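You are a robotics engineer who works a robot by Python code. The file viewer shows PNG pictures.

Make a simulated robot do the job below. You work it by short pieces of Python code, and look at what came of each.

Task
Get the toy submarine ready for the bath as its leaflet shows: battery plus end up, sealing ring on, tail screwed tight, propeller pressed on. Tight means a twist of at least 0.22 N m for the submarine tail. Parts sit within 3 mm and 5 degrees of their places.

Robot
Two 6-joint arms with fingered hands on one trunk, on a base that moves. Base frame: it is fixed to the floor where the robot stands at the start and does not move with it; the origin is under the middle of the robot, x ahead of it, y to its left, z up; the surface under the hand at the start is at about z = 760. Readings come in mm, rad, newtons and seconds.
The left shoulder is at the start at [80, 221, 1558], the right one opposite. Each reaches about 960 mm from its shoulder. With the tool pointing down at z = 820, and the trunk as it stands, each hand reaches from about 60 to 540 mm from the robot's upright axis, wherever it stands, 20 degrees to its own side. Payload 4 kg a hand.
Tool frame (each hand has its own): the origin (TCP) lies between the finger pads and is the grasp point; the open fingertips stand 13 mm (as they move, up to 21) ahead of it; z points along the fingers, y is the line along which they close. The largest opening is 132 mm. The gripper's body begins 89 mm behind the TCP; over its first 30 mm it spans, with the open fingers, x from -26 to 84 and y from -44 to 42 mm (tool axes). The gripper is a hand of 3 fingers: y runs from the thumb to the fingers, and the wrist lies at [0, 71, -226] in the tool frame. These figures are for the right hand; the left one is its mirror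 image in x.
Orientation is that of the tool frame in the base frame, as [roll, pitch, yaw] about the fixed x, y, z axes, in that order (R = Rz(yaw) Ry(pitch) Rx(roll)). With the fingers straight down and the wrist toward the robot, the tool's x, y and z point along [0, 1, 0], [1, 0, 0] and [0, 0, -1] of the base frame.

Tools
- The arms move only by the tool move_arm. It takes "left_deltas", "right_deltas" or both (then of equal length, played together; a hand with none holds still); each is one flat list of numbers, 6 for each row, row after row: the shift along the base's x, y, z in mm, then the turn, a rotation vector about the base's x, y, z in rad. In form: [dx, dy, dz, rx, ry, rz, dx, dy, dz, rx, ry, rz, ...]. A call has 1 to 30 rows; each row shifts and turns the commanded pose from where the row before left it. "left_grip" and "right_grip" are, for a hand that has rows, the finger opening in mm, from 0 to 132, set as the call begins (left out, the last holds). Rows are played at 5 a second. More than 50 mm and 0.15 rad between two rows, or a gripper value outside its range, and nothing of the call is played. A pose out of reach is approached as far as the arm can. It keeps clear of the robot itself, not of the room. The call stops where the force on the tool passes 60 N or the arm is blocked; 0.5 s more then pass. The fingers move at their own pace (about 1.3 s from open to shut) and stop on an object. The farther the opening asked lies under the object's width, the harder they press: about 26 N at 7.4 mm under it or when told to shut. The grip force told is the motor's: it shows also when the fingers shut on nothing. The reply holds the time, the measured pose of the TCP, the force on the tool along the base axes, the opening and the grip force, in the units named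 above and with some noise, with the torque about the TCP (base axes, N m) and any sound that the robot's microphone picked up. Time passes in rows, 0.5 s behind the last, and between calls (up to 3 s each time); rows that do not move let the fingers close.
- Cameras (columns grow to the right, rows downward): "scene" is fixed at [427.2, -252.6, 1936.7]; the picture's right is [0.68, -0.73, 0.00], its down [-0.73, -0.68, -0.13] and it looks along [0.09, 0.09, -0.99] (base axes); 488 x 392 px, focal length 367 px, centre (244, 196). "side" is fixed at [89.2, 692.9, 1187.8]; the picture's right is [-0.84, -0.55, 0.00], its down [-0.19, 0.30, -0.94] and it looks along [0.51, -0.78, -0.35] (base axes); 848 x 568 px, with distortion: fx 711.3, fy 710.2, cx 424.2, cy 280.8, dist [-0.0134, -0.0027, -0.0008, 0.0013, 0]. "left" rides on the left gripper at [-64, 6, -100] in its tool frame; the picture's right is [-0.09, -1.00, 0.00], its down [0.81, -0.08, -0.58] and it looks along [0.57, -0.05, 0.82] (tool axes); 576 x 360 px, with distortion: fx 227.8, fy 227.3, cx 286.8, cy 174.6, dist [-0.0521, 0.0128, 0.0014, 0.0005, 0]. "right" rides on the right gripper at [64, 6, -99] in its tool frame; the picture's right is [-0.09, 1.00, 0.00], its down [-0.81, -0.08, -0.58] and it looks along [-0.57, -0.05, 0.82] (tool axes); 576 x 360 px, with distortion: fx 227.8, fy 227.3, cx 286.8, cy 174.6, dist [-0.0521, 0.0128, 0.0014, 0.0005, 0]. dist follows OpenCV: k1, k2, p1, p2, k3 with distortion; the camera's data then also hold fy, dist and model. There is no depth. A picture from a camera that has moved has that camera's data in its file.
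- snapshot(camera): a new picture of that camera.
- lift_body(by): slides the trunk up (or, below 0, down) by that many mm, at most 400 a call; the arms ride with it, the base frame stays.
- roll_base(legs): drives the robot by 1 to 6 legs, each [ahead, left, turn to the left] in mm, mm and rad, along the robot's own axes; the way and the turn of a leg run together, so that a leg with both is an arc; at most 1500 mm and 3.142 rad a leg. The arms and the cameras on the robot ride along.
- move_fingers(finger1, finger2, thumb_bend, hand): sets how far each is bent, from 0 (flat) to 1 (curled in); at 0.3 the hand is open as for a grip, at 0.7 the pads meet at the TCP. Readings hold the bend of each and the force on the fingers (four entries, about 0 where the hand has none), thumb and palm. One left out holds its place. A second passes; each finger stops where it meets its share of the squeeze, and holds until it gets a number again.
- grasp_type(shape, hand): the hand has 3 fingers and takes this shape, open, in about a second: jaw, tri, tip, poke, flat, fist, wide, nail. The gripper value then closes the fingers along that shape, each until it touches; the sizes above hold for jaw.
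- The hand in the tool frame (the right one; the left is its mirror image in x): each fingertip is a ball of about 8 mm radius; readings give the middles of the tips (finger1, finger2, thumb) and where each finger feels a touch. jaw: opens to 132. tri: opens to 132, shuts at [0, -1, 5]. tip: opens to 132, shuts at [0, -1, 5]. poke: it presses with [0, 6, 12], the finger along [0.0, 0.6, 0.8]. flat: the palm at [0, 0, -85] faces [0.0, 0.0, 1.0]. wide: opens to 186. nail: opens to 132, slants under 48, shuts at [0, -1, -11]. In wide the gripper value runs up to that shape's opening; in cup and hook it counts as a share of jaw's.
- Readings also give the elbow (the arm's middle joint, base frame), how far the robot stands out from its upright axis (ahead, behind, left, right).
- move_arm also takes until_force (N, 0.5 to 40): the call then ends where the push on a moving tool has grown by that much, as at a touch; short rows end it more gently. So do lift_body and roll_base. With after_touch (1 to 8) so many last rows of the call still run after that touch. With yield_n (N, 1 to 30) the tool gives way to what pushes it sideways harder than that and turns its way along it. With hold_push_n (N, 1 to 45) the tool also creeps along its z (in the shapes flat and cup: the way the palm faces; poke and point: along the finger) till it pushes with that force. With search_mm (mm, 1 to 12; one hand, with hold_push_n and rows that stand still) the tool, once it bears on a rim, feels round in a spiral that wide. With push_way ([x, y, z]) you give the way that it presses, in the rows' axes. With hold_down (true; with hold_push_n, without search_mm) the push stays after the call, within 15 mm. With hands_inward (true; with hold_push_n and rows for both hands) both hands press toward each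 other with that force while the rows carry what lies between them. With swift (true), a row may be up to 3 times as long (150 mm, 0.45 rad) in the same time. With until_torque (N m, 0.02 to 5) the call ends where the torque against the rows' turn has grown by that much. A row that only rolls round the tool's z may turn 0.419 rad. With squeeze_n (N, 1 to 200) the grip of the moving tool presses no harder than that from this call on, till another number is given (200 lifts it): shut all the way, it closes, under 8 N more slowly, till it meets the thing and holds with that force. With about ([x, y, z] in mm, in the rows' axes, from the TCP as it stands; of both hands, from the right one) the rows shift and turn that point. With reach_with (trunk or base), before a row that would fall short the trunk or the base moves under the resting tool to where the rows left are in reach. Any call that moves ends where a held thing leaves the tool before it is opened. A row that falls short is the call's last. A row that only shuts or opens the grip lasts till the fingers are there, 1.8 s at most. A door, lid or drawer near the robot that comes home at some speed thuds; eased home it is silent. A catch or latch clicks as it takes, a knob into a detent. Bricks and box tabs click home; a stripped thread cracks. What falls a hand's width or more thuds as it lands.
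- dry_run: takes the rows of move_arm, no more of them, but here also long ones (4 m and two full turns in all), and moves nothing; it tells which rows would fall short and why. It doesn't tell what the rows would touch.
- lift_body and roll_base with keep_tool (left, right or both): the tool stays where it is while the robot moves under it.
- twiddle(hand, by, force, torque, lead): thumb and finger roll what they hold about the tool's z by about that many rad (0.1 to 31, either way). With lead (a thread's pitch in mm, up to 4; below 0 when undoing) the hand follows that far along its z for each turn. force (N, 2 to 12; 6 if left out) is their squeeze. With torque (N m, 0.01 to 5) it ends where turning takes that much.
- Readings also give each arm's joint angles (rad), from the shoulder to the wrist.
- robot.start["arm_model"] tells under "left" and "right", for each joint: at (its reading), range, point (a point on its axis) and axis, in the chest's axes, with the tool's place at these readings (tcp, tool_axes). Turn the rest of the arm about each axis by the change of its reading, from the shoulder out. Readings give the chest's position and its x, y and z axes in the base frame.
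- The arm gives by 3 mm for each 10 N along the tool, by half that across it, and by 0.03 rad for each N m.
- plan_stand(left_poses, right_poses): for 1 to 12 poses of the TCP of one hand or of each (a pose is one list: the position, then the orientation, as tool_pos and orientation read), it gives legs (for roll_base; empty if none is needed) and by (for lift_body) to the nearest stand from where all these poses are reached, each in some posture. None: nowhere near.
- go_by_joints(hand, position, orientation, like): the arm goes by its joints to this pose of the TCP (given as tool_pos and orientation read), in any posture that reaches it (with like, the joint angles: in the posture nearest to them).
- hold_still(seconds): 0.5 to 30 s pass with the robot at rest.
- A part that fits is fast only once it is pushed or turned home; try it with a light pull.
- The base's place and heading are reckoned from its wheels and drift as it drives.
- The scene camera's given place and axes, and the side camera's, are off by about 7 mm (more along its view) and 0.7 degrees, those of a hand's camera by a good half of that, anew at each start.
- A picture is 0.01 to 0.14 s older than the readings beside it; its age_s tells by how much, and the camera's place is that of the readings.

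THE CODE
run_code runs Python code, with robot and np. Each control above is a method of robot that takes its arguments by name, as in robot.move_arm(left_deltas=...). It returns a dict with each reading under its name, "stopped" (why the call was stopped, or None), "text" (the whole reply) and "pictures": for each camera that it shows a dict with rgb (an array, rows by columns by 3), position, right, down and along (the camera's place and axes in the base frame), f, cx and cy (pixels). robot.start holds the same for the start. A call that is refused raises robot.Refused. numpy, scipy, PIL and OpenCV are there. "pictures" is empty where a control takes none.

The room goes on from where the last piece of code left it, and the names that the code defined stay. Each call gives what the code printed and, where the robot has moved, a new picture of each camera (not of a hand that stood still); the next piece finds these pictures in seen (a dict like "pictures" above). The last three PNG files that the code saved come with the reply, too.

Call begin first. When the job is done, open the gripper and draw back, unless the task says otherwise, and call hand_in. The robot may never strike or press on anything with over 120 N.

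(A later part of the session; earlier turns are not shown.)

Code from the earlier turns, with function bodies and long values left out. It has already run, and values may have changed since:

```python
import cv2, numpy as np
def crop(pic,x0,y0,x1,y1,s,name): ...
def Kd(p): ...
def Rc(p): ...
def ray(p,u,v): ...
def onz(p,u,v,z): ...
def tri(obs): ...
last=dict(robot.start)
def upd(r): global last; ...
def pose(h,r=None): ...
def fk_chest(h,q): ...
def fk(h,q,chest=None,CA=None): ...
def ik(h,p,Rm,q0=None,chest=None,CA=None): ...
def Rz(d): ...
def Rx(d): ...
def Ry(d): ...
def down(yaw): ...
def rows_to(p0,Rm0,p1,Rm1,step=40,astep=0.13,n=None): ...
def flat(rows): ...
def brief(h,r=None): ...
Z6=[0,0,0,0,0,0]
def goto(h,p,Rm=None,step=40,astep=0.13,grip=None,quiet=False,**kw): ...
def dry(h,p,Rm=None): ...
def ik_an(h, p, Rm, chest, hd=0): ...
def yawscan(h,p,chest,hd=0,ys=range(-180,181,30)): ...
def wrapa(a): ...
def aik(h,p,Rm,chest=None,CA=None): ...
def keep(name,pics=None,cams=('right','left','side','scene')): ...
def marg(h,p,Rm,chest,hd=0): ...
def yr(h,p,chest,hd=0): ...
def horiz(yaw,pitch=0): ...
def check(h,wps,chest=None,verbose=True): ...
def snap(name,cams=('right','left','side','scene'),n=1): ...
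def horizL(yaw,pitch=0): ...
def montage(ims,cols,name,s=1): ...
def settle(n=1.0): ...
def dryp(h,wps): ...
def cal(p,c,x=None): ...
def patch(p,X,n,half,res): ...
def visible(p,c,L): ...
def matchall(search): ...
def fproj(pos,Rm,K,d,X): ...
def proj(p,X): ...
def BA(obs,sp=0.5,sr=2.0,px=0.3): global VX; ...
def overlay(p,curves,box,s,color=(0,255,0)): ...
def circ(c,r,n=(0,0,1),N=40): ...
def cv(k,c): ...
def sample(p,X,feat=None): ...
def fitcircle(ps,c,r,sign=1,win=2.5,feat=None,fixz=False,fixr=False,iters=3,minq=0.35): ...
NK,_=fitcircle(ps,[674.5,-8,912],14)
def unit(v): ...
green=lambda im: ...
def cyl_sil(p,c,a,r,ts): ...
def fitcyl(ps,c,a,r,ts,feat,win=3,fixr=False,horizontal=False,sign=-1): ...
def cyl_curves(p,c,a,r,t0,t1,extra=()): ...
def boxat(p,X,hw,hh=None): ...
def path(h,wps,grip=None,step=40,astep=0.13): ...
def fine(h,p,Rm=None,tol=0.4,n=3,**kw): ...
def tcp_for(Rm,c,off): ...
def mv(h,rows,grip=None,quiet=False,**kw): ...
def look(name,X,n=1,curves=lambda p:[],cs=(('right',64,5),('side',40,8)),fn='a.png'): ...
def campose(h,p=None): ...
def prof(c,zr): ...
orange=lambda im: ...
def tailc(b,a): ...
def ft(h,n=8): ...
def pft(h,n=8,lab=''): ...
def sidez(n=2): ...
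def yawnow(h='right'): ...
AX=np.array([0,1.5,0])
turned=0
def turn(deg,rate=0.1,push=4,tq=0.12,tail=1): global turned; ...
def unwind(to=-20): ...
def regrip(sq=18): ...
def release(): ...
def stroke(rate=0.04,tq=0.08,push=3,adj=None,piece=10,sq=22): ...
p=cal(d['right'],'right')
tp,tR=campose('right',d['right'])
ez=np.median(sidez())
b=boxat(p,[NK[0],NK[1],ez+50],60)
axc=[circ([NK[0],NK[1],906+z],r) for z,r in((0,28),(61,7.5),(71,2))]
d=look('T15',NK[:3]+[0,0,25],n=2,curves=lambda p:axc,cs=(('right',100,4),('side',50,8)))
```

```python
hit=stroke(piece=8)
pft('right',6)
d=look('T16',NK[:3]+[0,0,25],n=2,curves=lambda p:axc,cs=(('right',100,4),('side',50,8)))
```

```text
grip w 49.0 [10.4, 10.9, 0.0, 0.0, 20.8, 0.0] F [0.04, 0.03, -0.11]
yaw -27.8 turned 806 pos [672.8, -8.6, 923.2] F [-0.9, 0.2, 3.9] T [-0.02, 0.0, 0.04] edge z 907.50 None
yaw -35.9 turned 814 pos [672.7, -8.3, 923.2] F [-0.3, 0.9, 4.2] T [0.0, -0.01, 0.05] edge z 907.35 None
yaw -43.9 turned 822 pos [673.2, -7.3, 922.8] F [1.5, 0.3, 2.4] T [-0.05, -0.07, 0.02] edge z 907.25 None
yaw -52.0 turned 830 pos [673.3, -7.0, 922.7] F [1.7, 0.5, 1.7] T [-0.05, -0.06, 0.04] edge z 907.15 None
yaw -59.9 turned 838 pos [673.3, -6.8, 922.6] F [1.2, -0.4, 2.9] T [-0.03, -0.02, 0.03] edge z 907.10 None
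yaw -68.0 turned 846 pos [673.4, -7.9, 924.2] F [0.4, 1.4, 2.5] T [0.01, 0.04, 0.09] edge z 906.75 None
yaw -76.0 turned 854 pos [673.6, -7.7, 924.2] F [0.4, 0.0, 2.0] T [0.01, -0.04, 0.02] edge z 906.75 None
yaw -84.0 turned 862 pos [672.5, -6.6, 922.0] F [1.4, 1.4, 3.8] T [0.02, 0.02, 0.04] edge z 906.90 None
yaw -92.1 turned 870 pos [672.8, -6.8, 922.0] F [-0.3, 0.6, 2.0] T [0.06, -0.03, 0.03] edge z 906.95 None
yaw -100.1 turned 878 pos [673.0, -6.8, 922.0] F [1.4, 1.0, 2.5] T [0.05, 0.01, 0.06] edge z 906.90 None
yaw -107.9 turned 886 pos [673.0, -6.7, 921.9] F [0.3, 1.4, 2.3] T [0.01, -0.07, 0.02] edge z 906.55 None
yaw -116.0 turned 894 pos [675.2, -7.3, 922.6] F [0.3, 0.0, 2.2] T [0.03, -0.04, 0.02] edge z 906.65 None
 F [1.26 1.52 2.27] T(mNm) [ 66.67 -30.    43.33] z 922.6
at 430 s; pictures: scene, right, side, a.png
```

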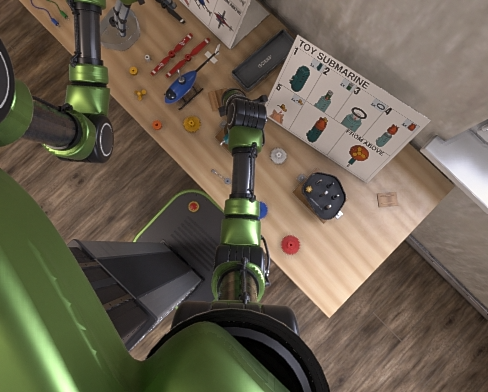

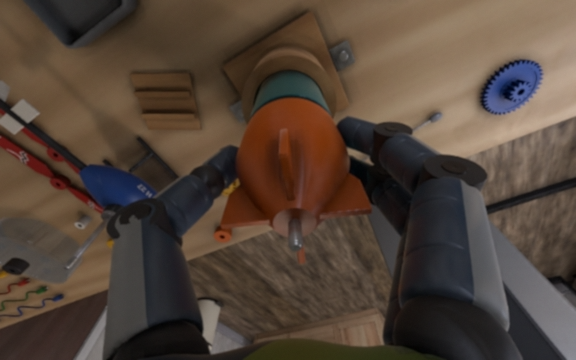

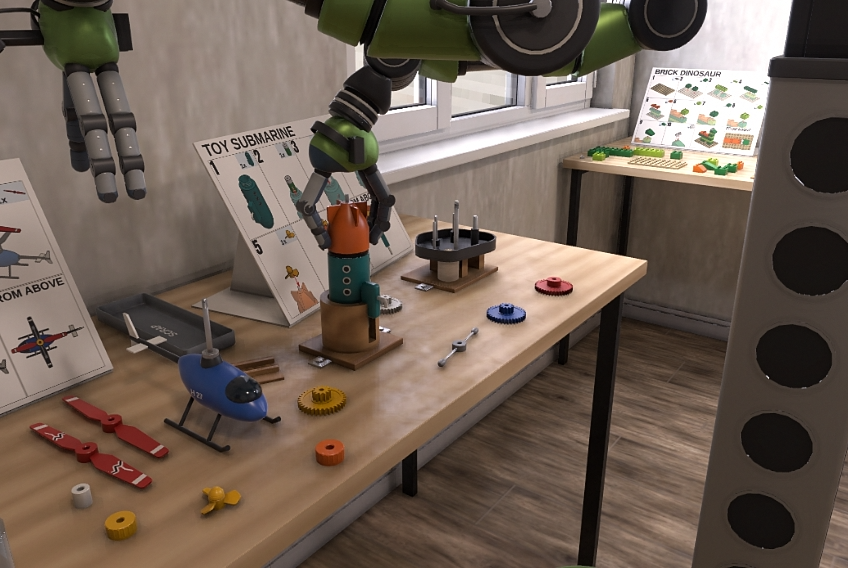

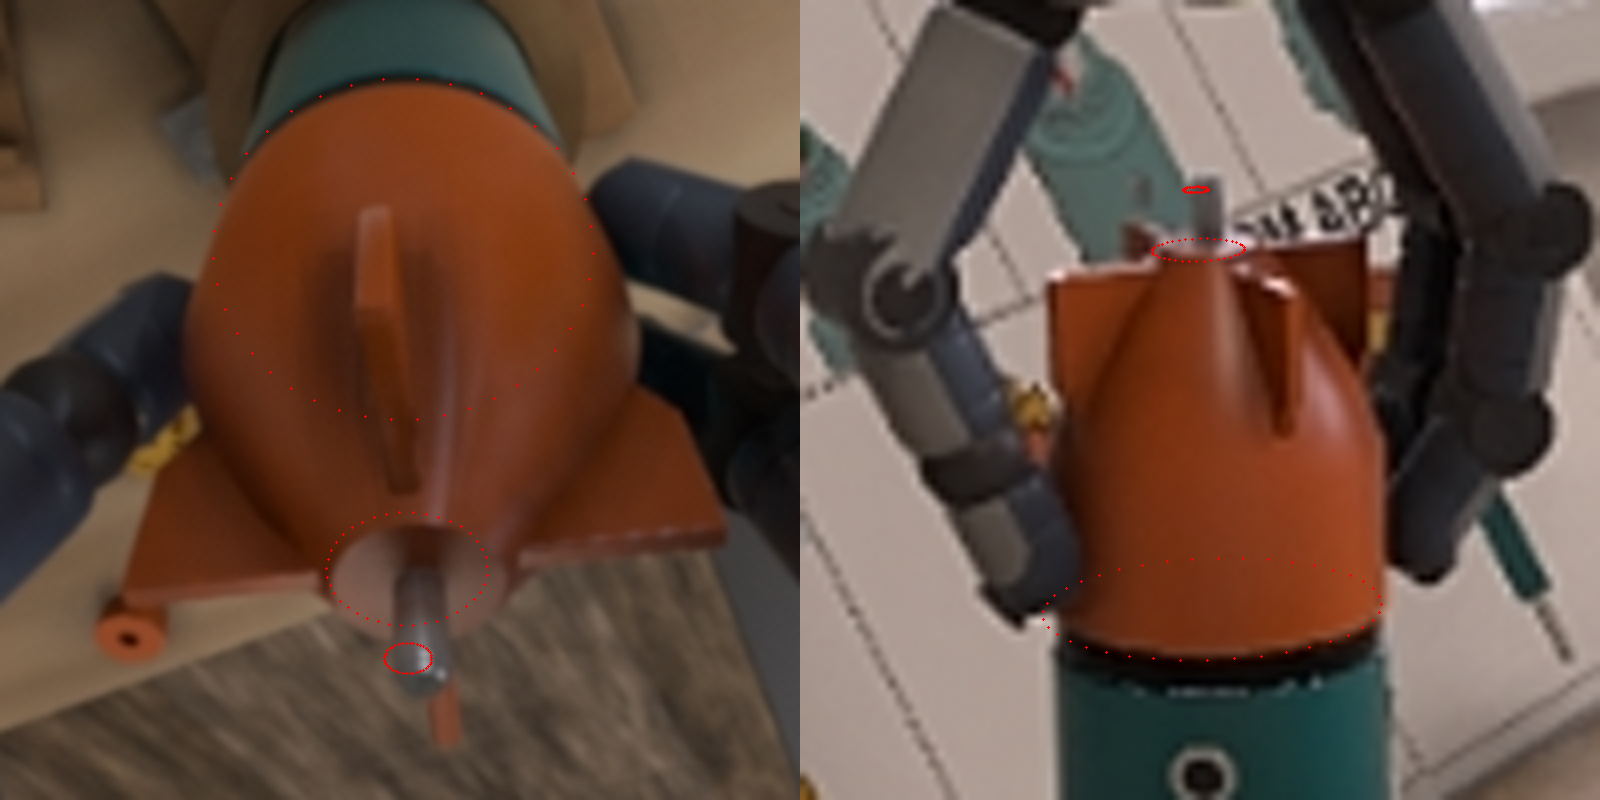

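```python
hit=stroke(piece=8,adj=(0.6,0.4,1.0))
pft('right',6)
d=look('T17',NK[:3]+[0,0,25],n=2,curves=lambda p:axc,cs=(('right',100,4),('side',50,8)))
```

```text
grip w 49.8 [11.1, 10.6, 0.0, 0.1, 21.1, 0.0] F [0.21, -0.26, 0.14]
yaw -27.8 turned 902 pos [673.3, -7.6, 922.9] F [-0.3, -0.1, 4.5] T [-0.02, -0.03, 0.06] edge z 906.80 None
yaw -35.9 turned 910 pos [673.0, -6.3, 922.8] F [-0.2, 0.2, 2.9] T [-0.08, -0.08, 0.05] edge z 906.60 None
yaw -43.9 turned 918 pos [672.8, -6.1, 922.8] F [1.2, 1.2, 2.2] T [-0.01, -0.03, 0.07] edge z 906.45 None
yaw -52.0 turned 926 pos [672.9, -5.9, 922.7] F [-1.1, -0.6, 2.7] T [-0.05, -0.04, 0.03] edge z 906.30 None
yaw -59.9 turned 934 pos [673.3, -5.9, 922.6] F [0.3, 0.5, 2.3] T [-0.01, 0.03, 0.0] edge z 906.30 None
yaw -67.8 turned 942 pos [673.3, -5.8, 922.6] F [1.2, 2.2, 3.3] T [0.04, 0.01, 0.02] edge z 906.25 None
yaw -75.9 turned 950 pos [673.4, -6.4, 922.1] F [0.3, 1.0, 3.2] T [0.01, 0.01, 0.04] edge z 906.20 None
yaw -83.8 turned 958 pos [673.6, -6.3, 922.0] F [1.2, 0.7, 4.3] T [0.0, -0.03, 0.05] edge z 906.20 None
yaw -91.8 turned 966 pos [673.9, -6.2, 922.0] F [-0.2, -0.1, 2.2] T [0.03, 0.0, 0.06] edge z 905.65 None
yaw -99.8 turned 974 pos [675.0, -6.0, 921.7] F [0.5, 1.3, 2.7] T [0.08, 0.0, 0.02] edge z 905.65 None
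yaw -107.9 turned 982 pos [675.0, -5.6, 921.6] F [0.5, -1.1, 2.2] T [0.04, 0.01, 0.04] edge z 905.45 None
yaw -115.9 turned 990 pos [675.1, -5.8, 921.6] F [1.5, -0.2, 2.3] T [0.06, -0.04, 0.05] edge z 905.50 None
 F [1.14 0.92 2.13] T(mNm) [ 50.   -48.33  40.  ] z 921.6
at 457 s; pictures: scene, side, a.png
```

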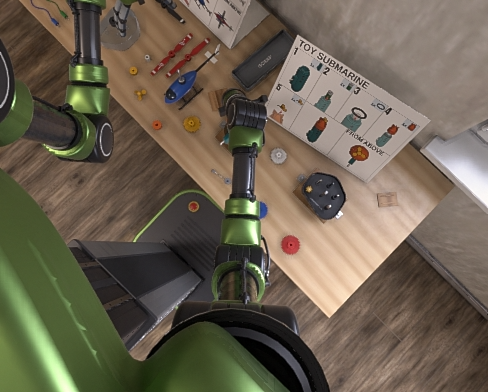

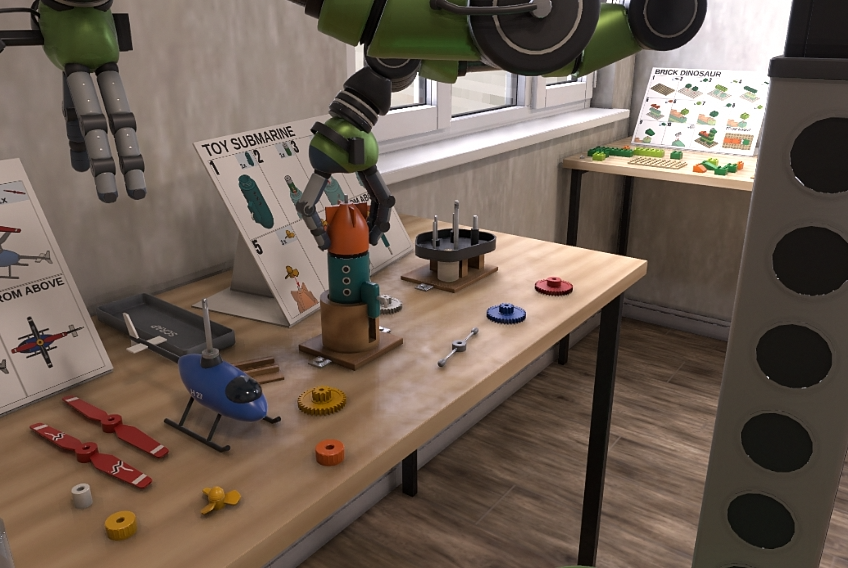

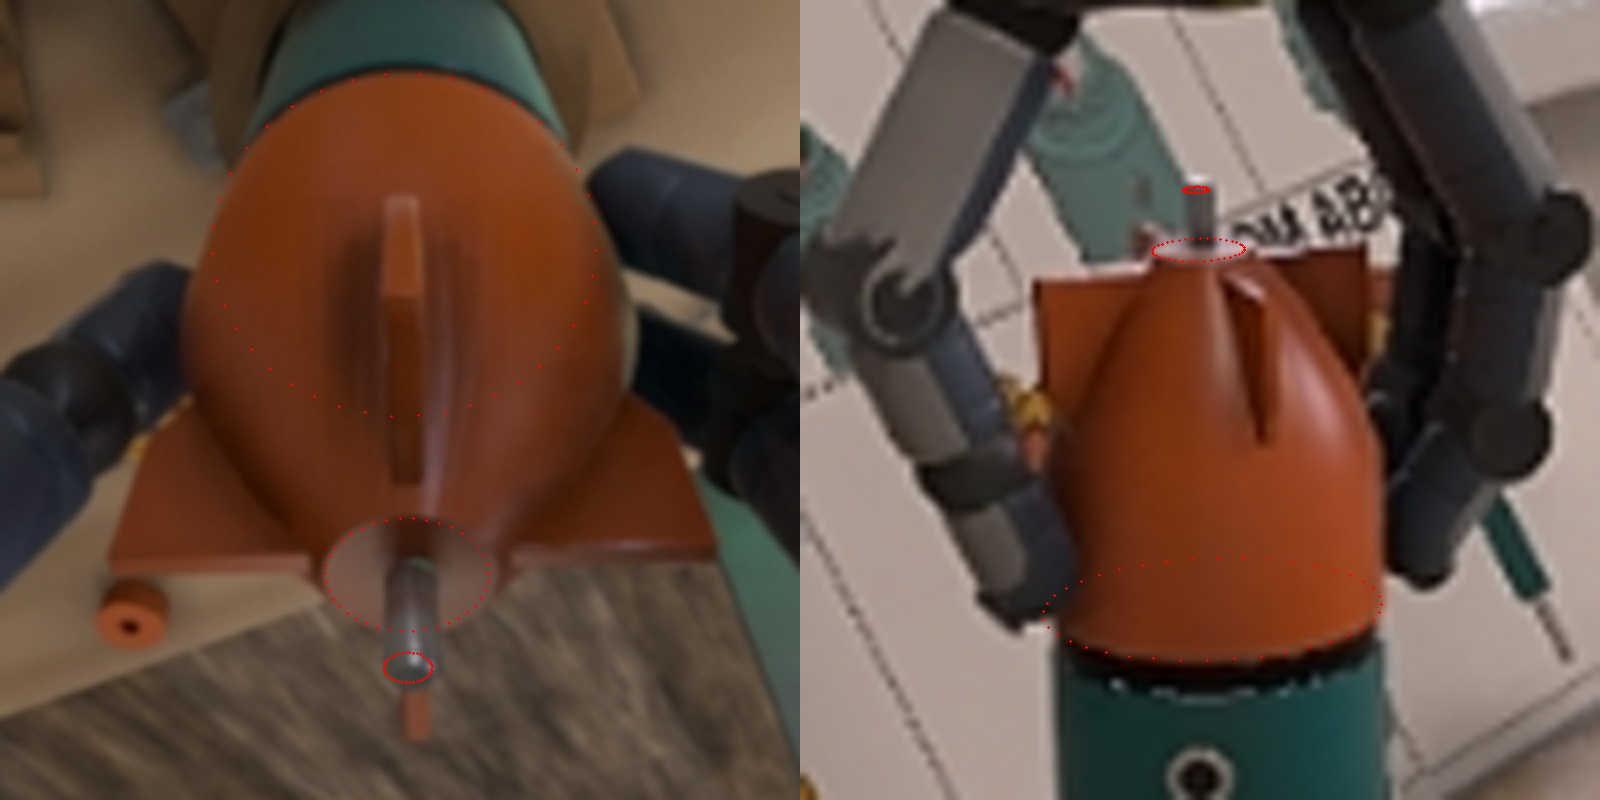

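```python
hit=stroke(piece=8,adj=(0.3,0.2,0.5))
pft('right',6)
d=look('T18',NK[:3]+[0,0,25],n=2,curves=lambda p:axc,cs=(('right',100,4),('side',50,8)))
```

```text
grip w 48.7 [11.2, 10.5, 0.0, 0.0, 21.4, 0.0] F [0.0, 0.0, 0.12]
yaw -27.9 turned 998 pos [673.0, -7.3, 921.0] F [0.0, 1.3, 4.0] T [-0.02, -0.07, 0.04] edge z 905.75 None
yaw -35.7 turned 1006 pos [673.1, -7.2, 921.0] F [0.6, 1.2, 1.8] T [0.01, 0.01, 0.05] edge z 905.55 None
yaw -43.8 turned 1014 pos [673.2, -6.9, 920.9] F [0.3, 0.5, 2.8] T [0.01, 0.0, 0.02] edge z 905.25 None
yaw -52.0 turned 1022 pos [673.2, -6.9, 920.8] F [0.6, 0.6, 2.9] T [0.02, -0.01, 0.06] edge z 905.35 None
yaw -60.0 turned 1030 pos [673.4, -7.0, 920.8] F [1.0, 0.6, 2.2] T [0.0, -0.03, 0.04] edge z 905.30 None
yaw -67.8 turned 1038 pos [673.5, -6.8, 920.7] F [1.2, 1.6, 2.5] T [-0.02, 0.0, 0.03] edge z 905.20 None
yaw -75.9 turned 1046 pos [674.9, -8.3, 920.1] F [2.1, 1.3, 2.0] T [0.02, 0.0, 0.05] edge z 905.15 None
yaw -83.9 turned 1054 pos [675.1, -8.3, 920.0] F [0.5, 0.9, 2.1] T [0.04, -0.01, 0.03] edge z 905.15 None
yaw -91.9 turned 1062 pos [675.3, -8.1, 919.9] F [-0.9, 0.1, 1.8] T [0.04, -0.02, 0.05] edge z 904.95 None
yaw -99.8 turned 1070 pos [675.2, -6.6, 920.7] F [1.0, 1.3, 2.5] T [0.05, -0.04, 0.03] edge z 905.10 None
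yaw -107.8 turned 1078 pos [675.4, -6.7, 920.5] F [0.0, 0.9, 1.7] T [0.02, 0.0, 0.06] edge z 904.95 None
yaw -115.8 turned 1086 pos [675.7, -6.6, 920.4] F [0.2, 0.0, 3.9] T [-0.06, 0.0, 0.05] edge z 904.80 None
 F [0.38 0.28 4.45] T(mNm) [-35.    11.67  71.67] z 920.3
at 484 s; pictures: scene, side, a.png
```

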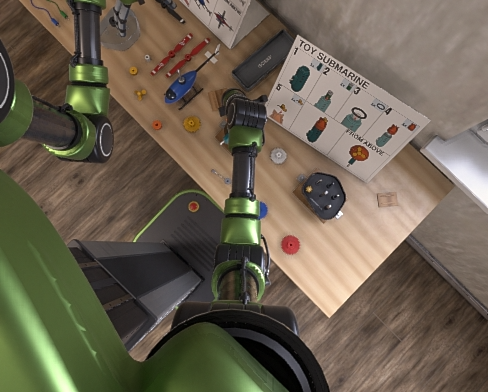

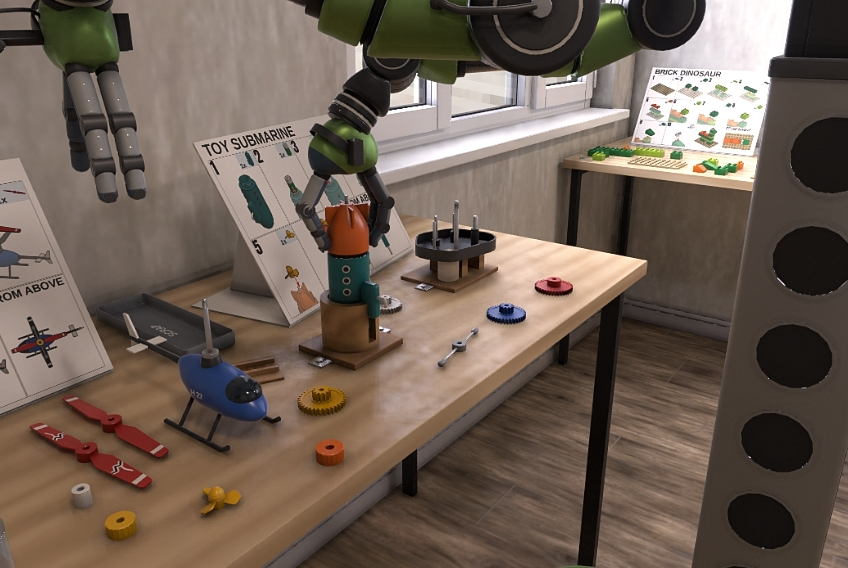

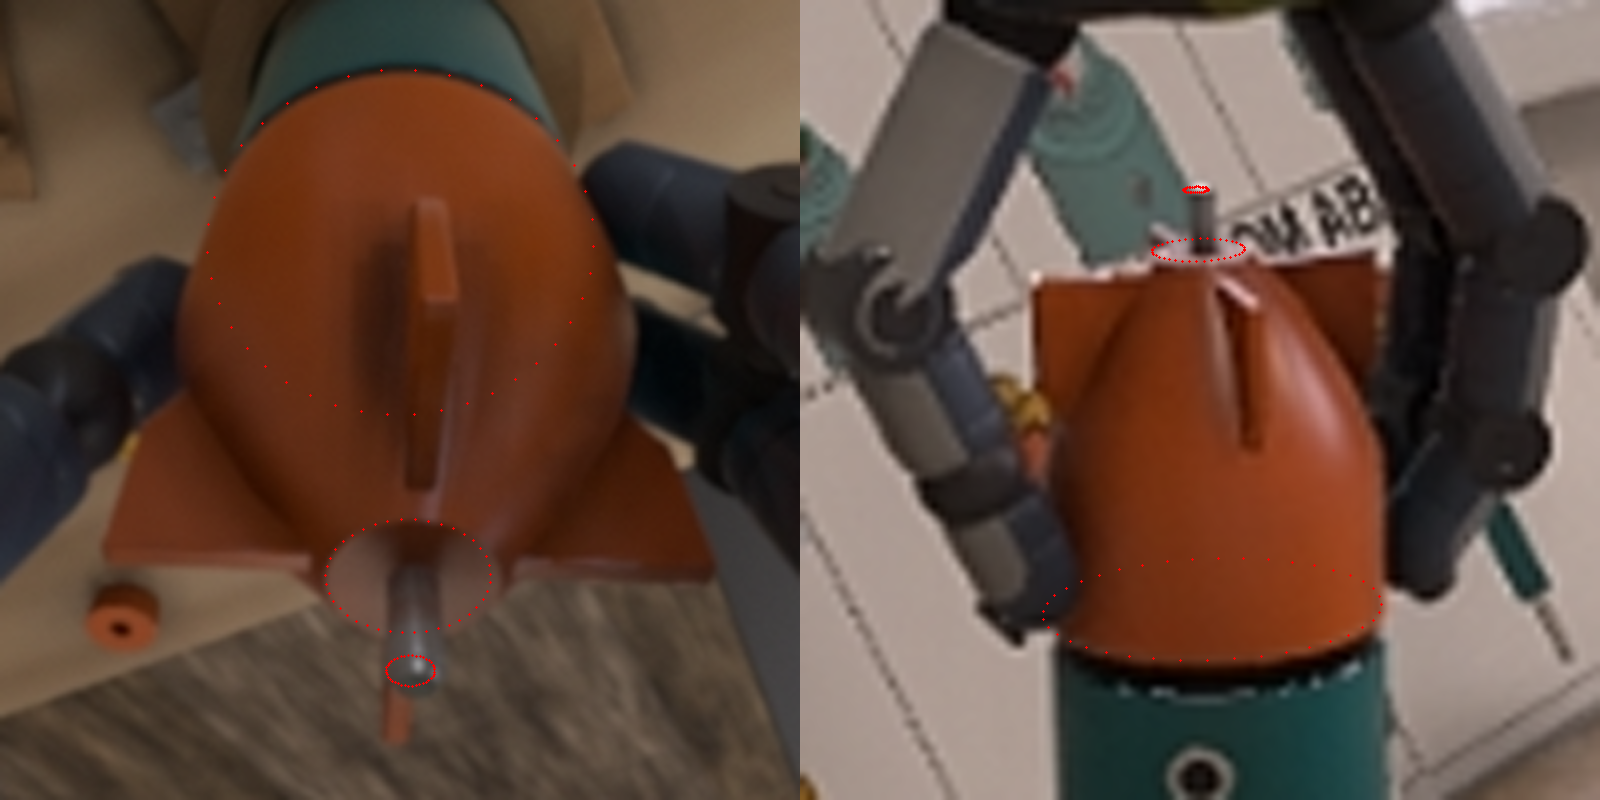

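```python
release(); mv('right',[[0.3,0.3,1.5,0,0,0]],quiet=True); unwind(-30)
F0,T0_=pft('right',10,'free')
regrip(24)
curve=[]
def tighten(target,step=3,n=4,maxsteps=25):
    global turned
    for i in range(maxsteps):
        if yawnow()<-117: print('end of range'); return False
        y0=yawnow()
        r=mv('right',[[0,0,-3/360*step/2,0,0,-np.radians(step)/2]]*2,quiet=True,about=[float(x) for x in pose('right')[1]@AX])
        F,T=ft('right',n); turned+=y0-yawnow(); curve.append((turned,T[2]))
        print('yaw %.1f'%yawnow(),'F',F,'T',T*1000,last['right_finger forces'])
        if T[2]>=target or r['stopped']: return True
tighten(0.2)
```

```text
free F [ 0.19 -0.04 -0.05] T(mNm) [ 5.  4. -1.] z 921.1
grip w 48.4 [11.9, 10.9, 0.1, 0.1, 22.6, 0.0] F [0.2, -0.14, 0.17]
yaw -32.4 F [-0.49 -0.69  0.03] T [-25.   -2.5  97.5] [12.1, 10.9, 0.0, 0.0, 23.0, 0.0]
yaw -35.7 F [-0.54 -0.39  0.03] T [-15.    7.5 135. ] [12.2, 10.8, 0.1, 0.0, 23.0, 0.0]
yaw -38.4 F [-0.74 -0.91  0.07] T [ -2.5  40.  195. ] [12.3, 10.7, 0.1, 0.1, 23.0, 0.0]
yaw -41.3 F [ 0.37 -2.46 -0.03] T [-40.  -32.5 267.5] [13.1, 11.4, 0.0, 0.1, 22.4, 0.0]
at 509 s; pictures: scene, right, side
```

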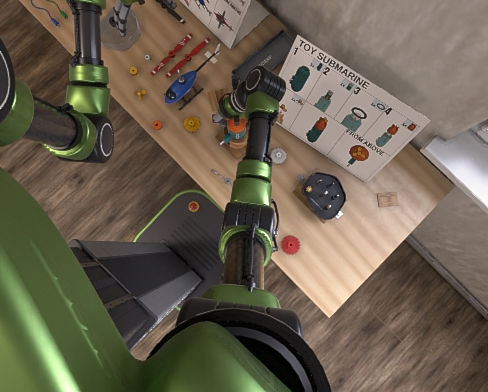

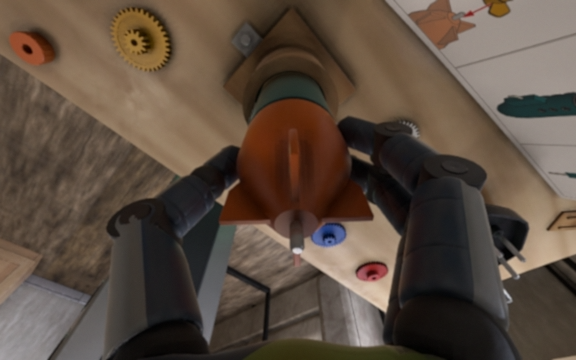

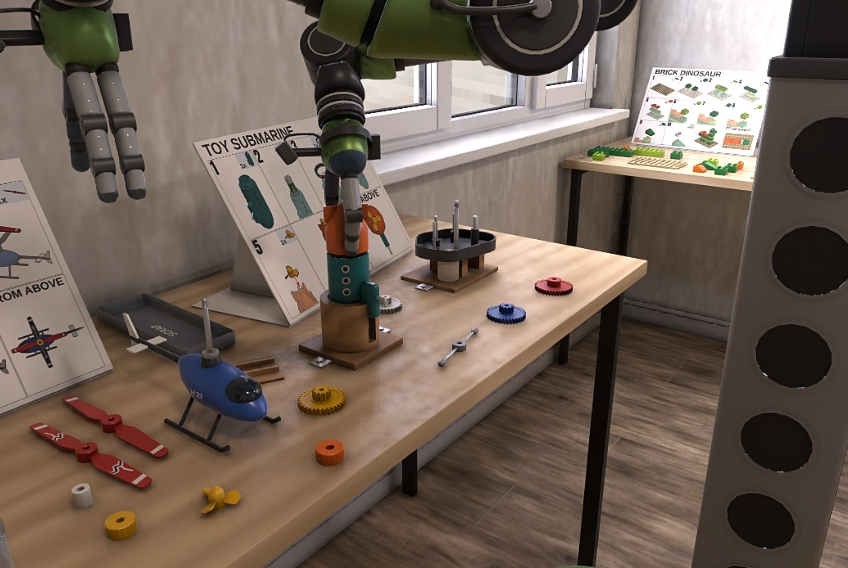

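```python
pft('right',10,'now')
tighten(0.31,step=1.3,n=6,maxsteps=3)
pft('right',12,'final')
print(last['text'].split('\n')[-6:])
d=look('T19',NK[:3]+[0,0,25],n=2,cs=(('right',100,4),('side',50,8)))
```

```text
now F [ 0.51 -2.64 -0.08] T(mNm) [-31. -18. 232.] z 920.2
yaw -42.6 F [0.91 0.11 0.1 ] T [-36.67 -36.67 253.33] [13.9, 10.6, 0.0, 0.0, 24.0, 0.1]
yaw -43.8 F [ 0.34 -2.54 -2.51] T [-40. -20. 275.] [13.8, 10.9, 0.1, 0.1, 22.8, 0.0]
yaw -45.2 F [-0.85 -1.35 -3.69] T [-28.33   3.33 316.67] [13.2, 10.6, 0.1, 0.0, 23.3, 0.0]
final F [-0.79 -1.5  -3.75] T(mNm) [-25.     9.17 300.  ] z 921.3
['right_elbow: [448.8, -252.9, 1224.8]', 'trunk travel left (down, up): [-829.0, 11.0]', 'robot x, y, heading: [249.9, -114.8, 0.002]', 'stands out: [536.0, 290.0, 522.0, 319.0]', 'chest position: [255.5, -111.1, 1577.0]', 'chest axes: [[1.0, 0.0004, -0.0023], [-0.0004, 1.0, -0.001], [0.0023, 0.001, 1.0]]']
at 532 s; pictures: scene, right, side, a.png
```

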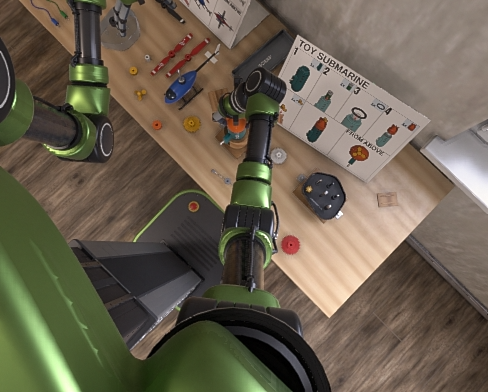

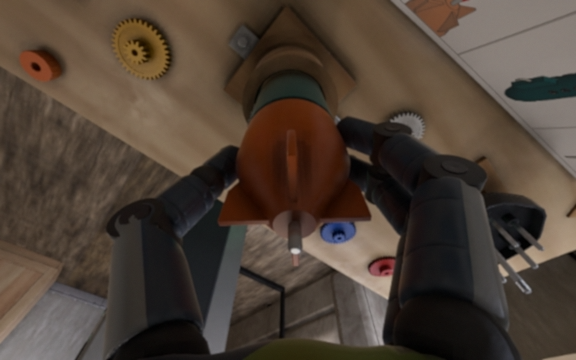

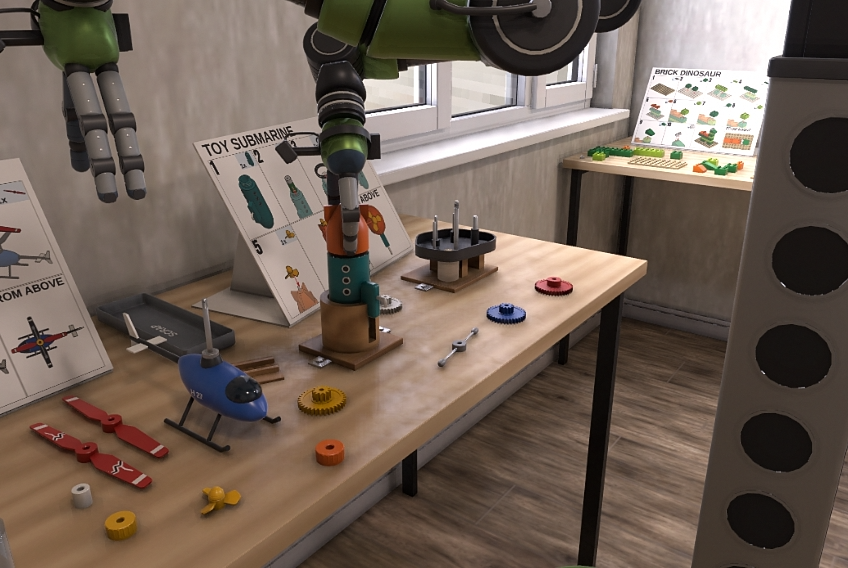

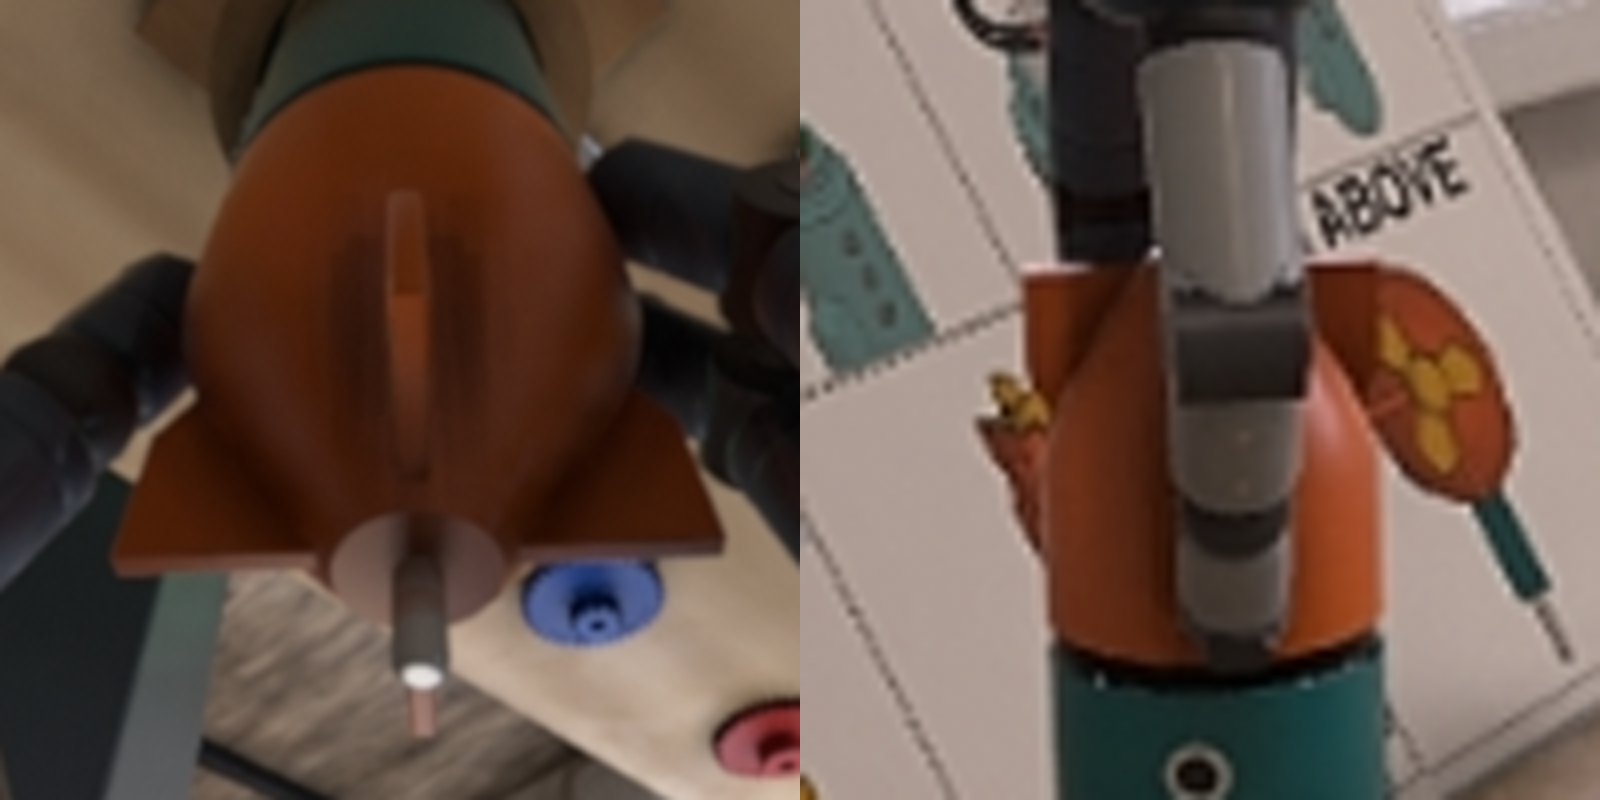

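```python
mv('right',[[0,0,-0.8,0,0,0]],quiet=True)
mv('right',[Z6]*2,grip=58); mv('right',[Z6]*3,grip=90,quiet=True); settle(0.5)
snap('S0',n=2)
mv('right',[[0,0,15,0,0,0]]*6,until_force=3); settle(0.6)
snap('S1',n=2)
goto('right',pose('right')[0]+[0,0,0],down(-110),astep=0.12); settle(0.6)
axc=[circ([NK[0],NK[1],904.7+z],r) for z,r in((0,28),(61,7.5),(71,2))]
d=look('S2',NK[:3]+[0,0,30],n=2,curves=lambda p:axc,cs=(('right',66,6),('side',66,6)))
```

```text
right t 534.1 pos [672.8  -8.4 920.4] rpy [-179.85    0.11   44.29] F [0.4, 0.0, 0.0] T [-0.03, -0.04, 0.01] w 56.5 gf 0.1 stop None
right t 539.9 pos [ 673.3   -6.2 1011.7] rpy [-179.85    0.11   44.29] F [0.0, 0.5, -0.2] T [-0.01, 0.0, -0.02] w 91.5 gf 0.0 stop None
right t 542.9 pos [ 673.2   -6.2 1011.9] rpy [179.97   0.06 -20.17] F [0.0, -0.7, 0.4] T [-0.01, 0.03, -0.02] w 91.5 gf 0.1 stop None
at 544 s; pictures: scene, right, side, a.png
```

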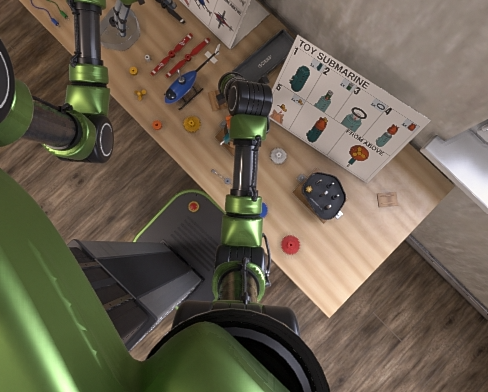

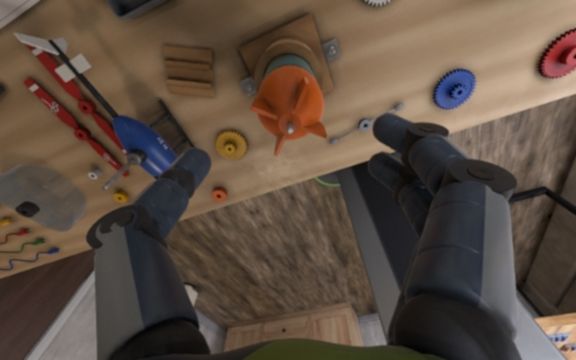

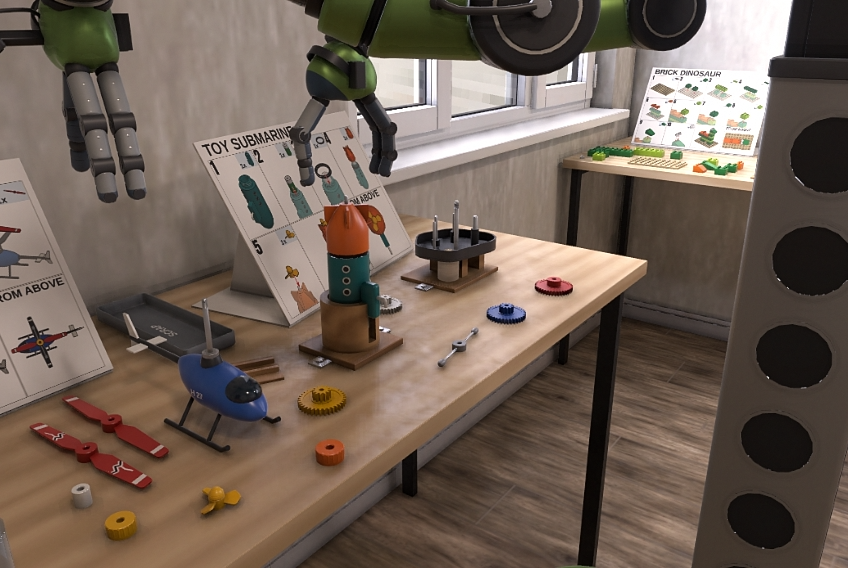

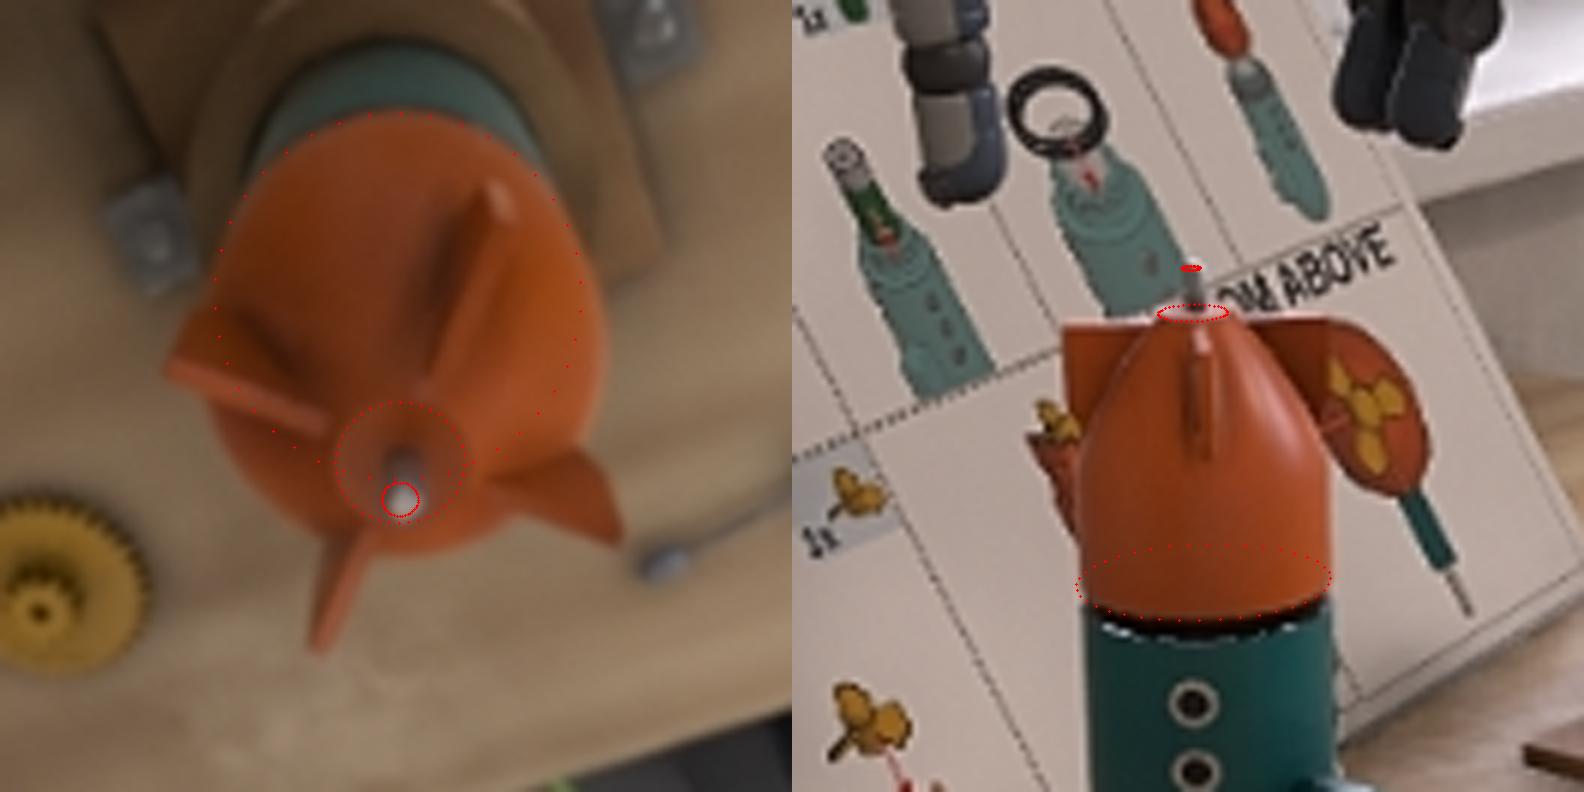

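```python
obsR=(np.array([NK[0]-120*np.cos(np.radians(55)),NK[1]-120*np.sin(np.radians(55)),975]),horiz(55,0))
wr=[((660,-90,1030),horiz(20,55)),((625,-110,1010),horiz(50,15))]
check('right',wr); 
if dryp('right',wr): path('right',wr,grip=132)
ks=[('L5','left'),('L6','left'),('L7','left')]; pp=[cv(*k) for k in ks]; sd_=cv('s0','side')
PX=tri([(pp[1],306,116),(pp[2],302,123.5),(pp[0],281,92),(sd_,218,493)]); print(PX)
P0=PX[0]
ims=[patch(p,np.r_[P0[:2],765],[0,0,1],30,0.15)[0] for p in pp]
montage(ims,3,'a.png')
montage([overlay(sd_,[circ([P0[0],P0[1],z],6,N=16) for z in(760,770,780)],boxat(sd_,P0,30,22),16,(255,0,0))],1,'b.png')
```

```text
wp [ 660.  -90. 1030.] margin 0.49 jump 0.08 q [-0.51 -0.31  2.01  0.68 -1.11  1.38]
  wp [ 625. -110. 1010.] margin 0.52 jump 0.10 q [-0.04 -0.38  1.62  1.39 -1.49 -0.14]
dry: every row is in reach
right t 548.4 pos [ 625.  -109.8 1011. ] rpy [-178.53  -75.23   48.7 ] F [-0.2, 0.7, 0.0] T [0.02, 0.02, -0.02] w 131.0 gf 0.0 stop None
(array([562.65, 333.2 , 772.46]), [0.6, 0.7, 2.0, 2.1])
at 548 s; pictures: scene, right, side, a.png, b.png
```

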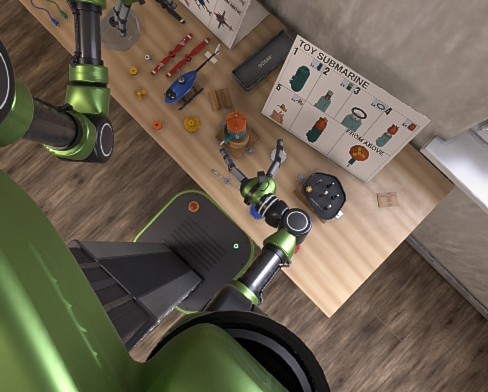

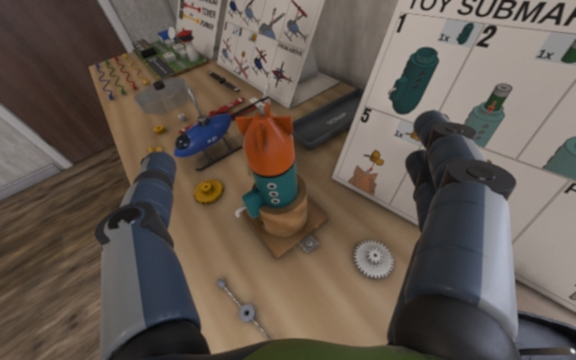

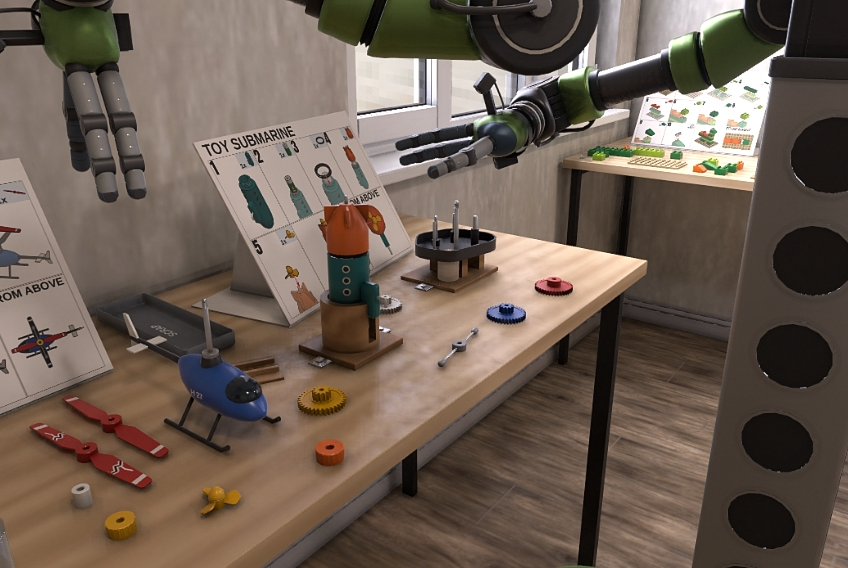

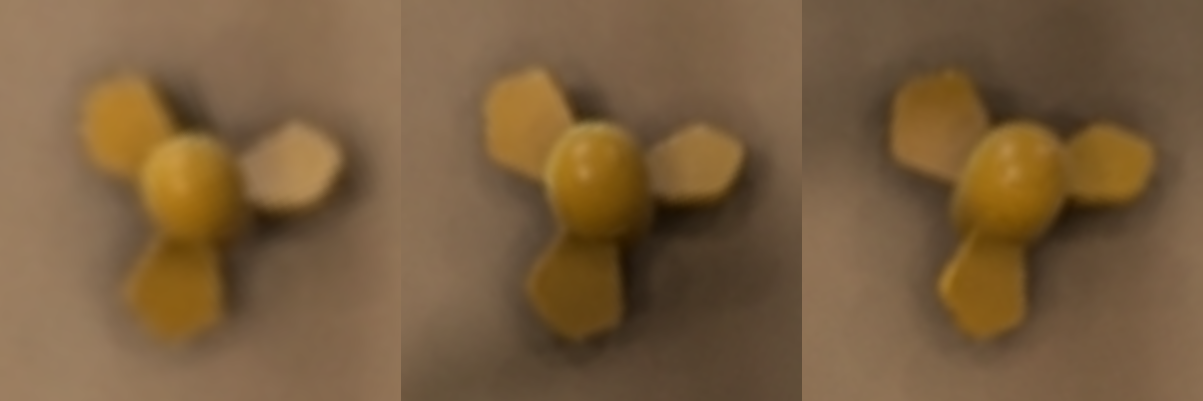

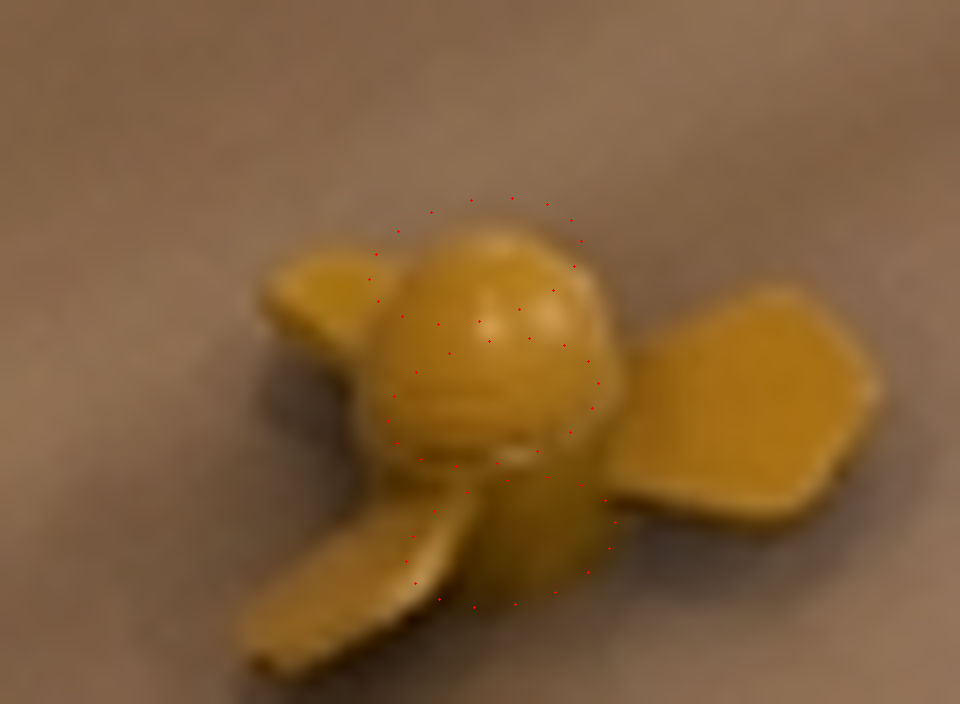

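```python
PR=np.array([562.6,332.6,760]); Rp=down(105)
wl=[((600,335,960),down(140)),(PR+[0,0,110],down(115)),(PR+[0,0,60],Rp)]
check('left',wl+[(PR+[0,0,14],Rp)])
if dryp('left',wl+[(PR+[0,0,14],Rp)]):
    path('left',wl[:2],grip=45,step=30); goto('left',*wl[2],step=10,until_force=3); settle(0.6); brief('left'); print(last['left_fingertips'])
    d=look('P0',PR+[0,0,8],n=2,curves=lambda p:[circ(PR+[0,0,z],7.2,N=20) for z in(0,12)],cs=(('left',50,8),('side',80,5)))
```

```text
wp [600. 335. 960.] margin 0.37 jump 0.07 q [ 0.89 -0.09  1.74  0.7  -1.64  1.6 ]
  wp [562.6 332.6 870. ] margin 0.28 jump 0.07 q [ 0.95 -0.04  1.41  0.6  -1.73  1.05]
  wp [562.6 332.6 820. ] margin 0.29 jump 0.09 q [ 0.93  0.05  1.16  0.53 -1.67  0.83]
  wp [562.6 332.6 774. ] margin 0.39 jump 0.10 q [ 0.93  0.14  0.89  0.53 -1.51  0.74]
dry: every row is in reach
left t 551.4 pos [560.4 331.7 869.6] rpy [ 179.79    0.06 -155.16] F [-0.3, 0.9, -1.2] T [0.01, 0.04, -0.01] w 45.2 gf 0.1 stop None
left t 554.0 pos [563.9 332.5 822.3] rpy [ 179.79   -0.11 -165.01] F [-0.2, -0.4, 0.8] T [0.02, -0.01, 0.02] w 45.2 gf 0.1 stop None
left t 554.6 pos [564.  332.6 822.2] rpy [ 179.79   -0.11 -165.01] F [-0.6, -0.6, 0.2] T [-0.01, -0.02, 0.01] w 45.2 gf 0.1 stop None
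[[-12.3, 31.3, 4.9], [11.3, 29.7, 5.0], [-0.2, -32.9, 4.6]]
at 555 s; pictures: scene, left, side, a.png
```

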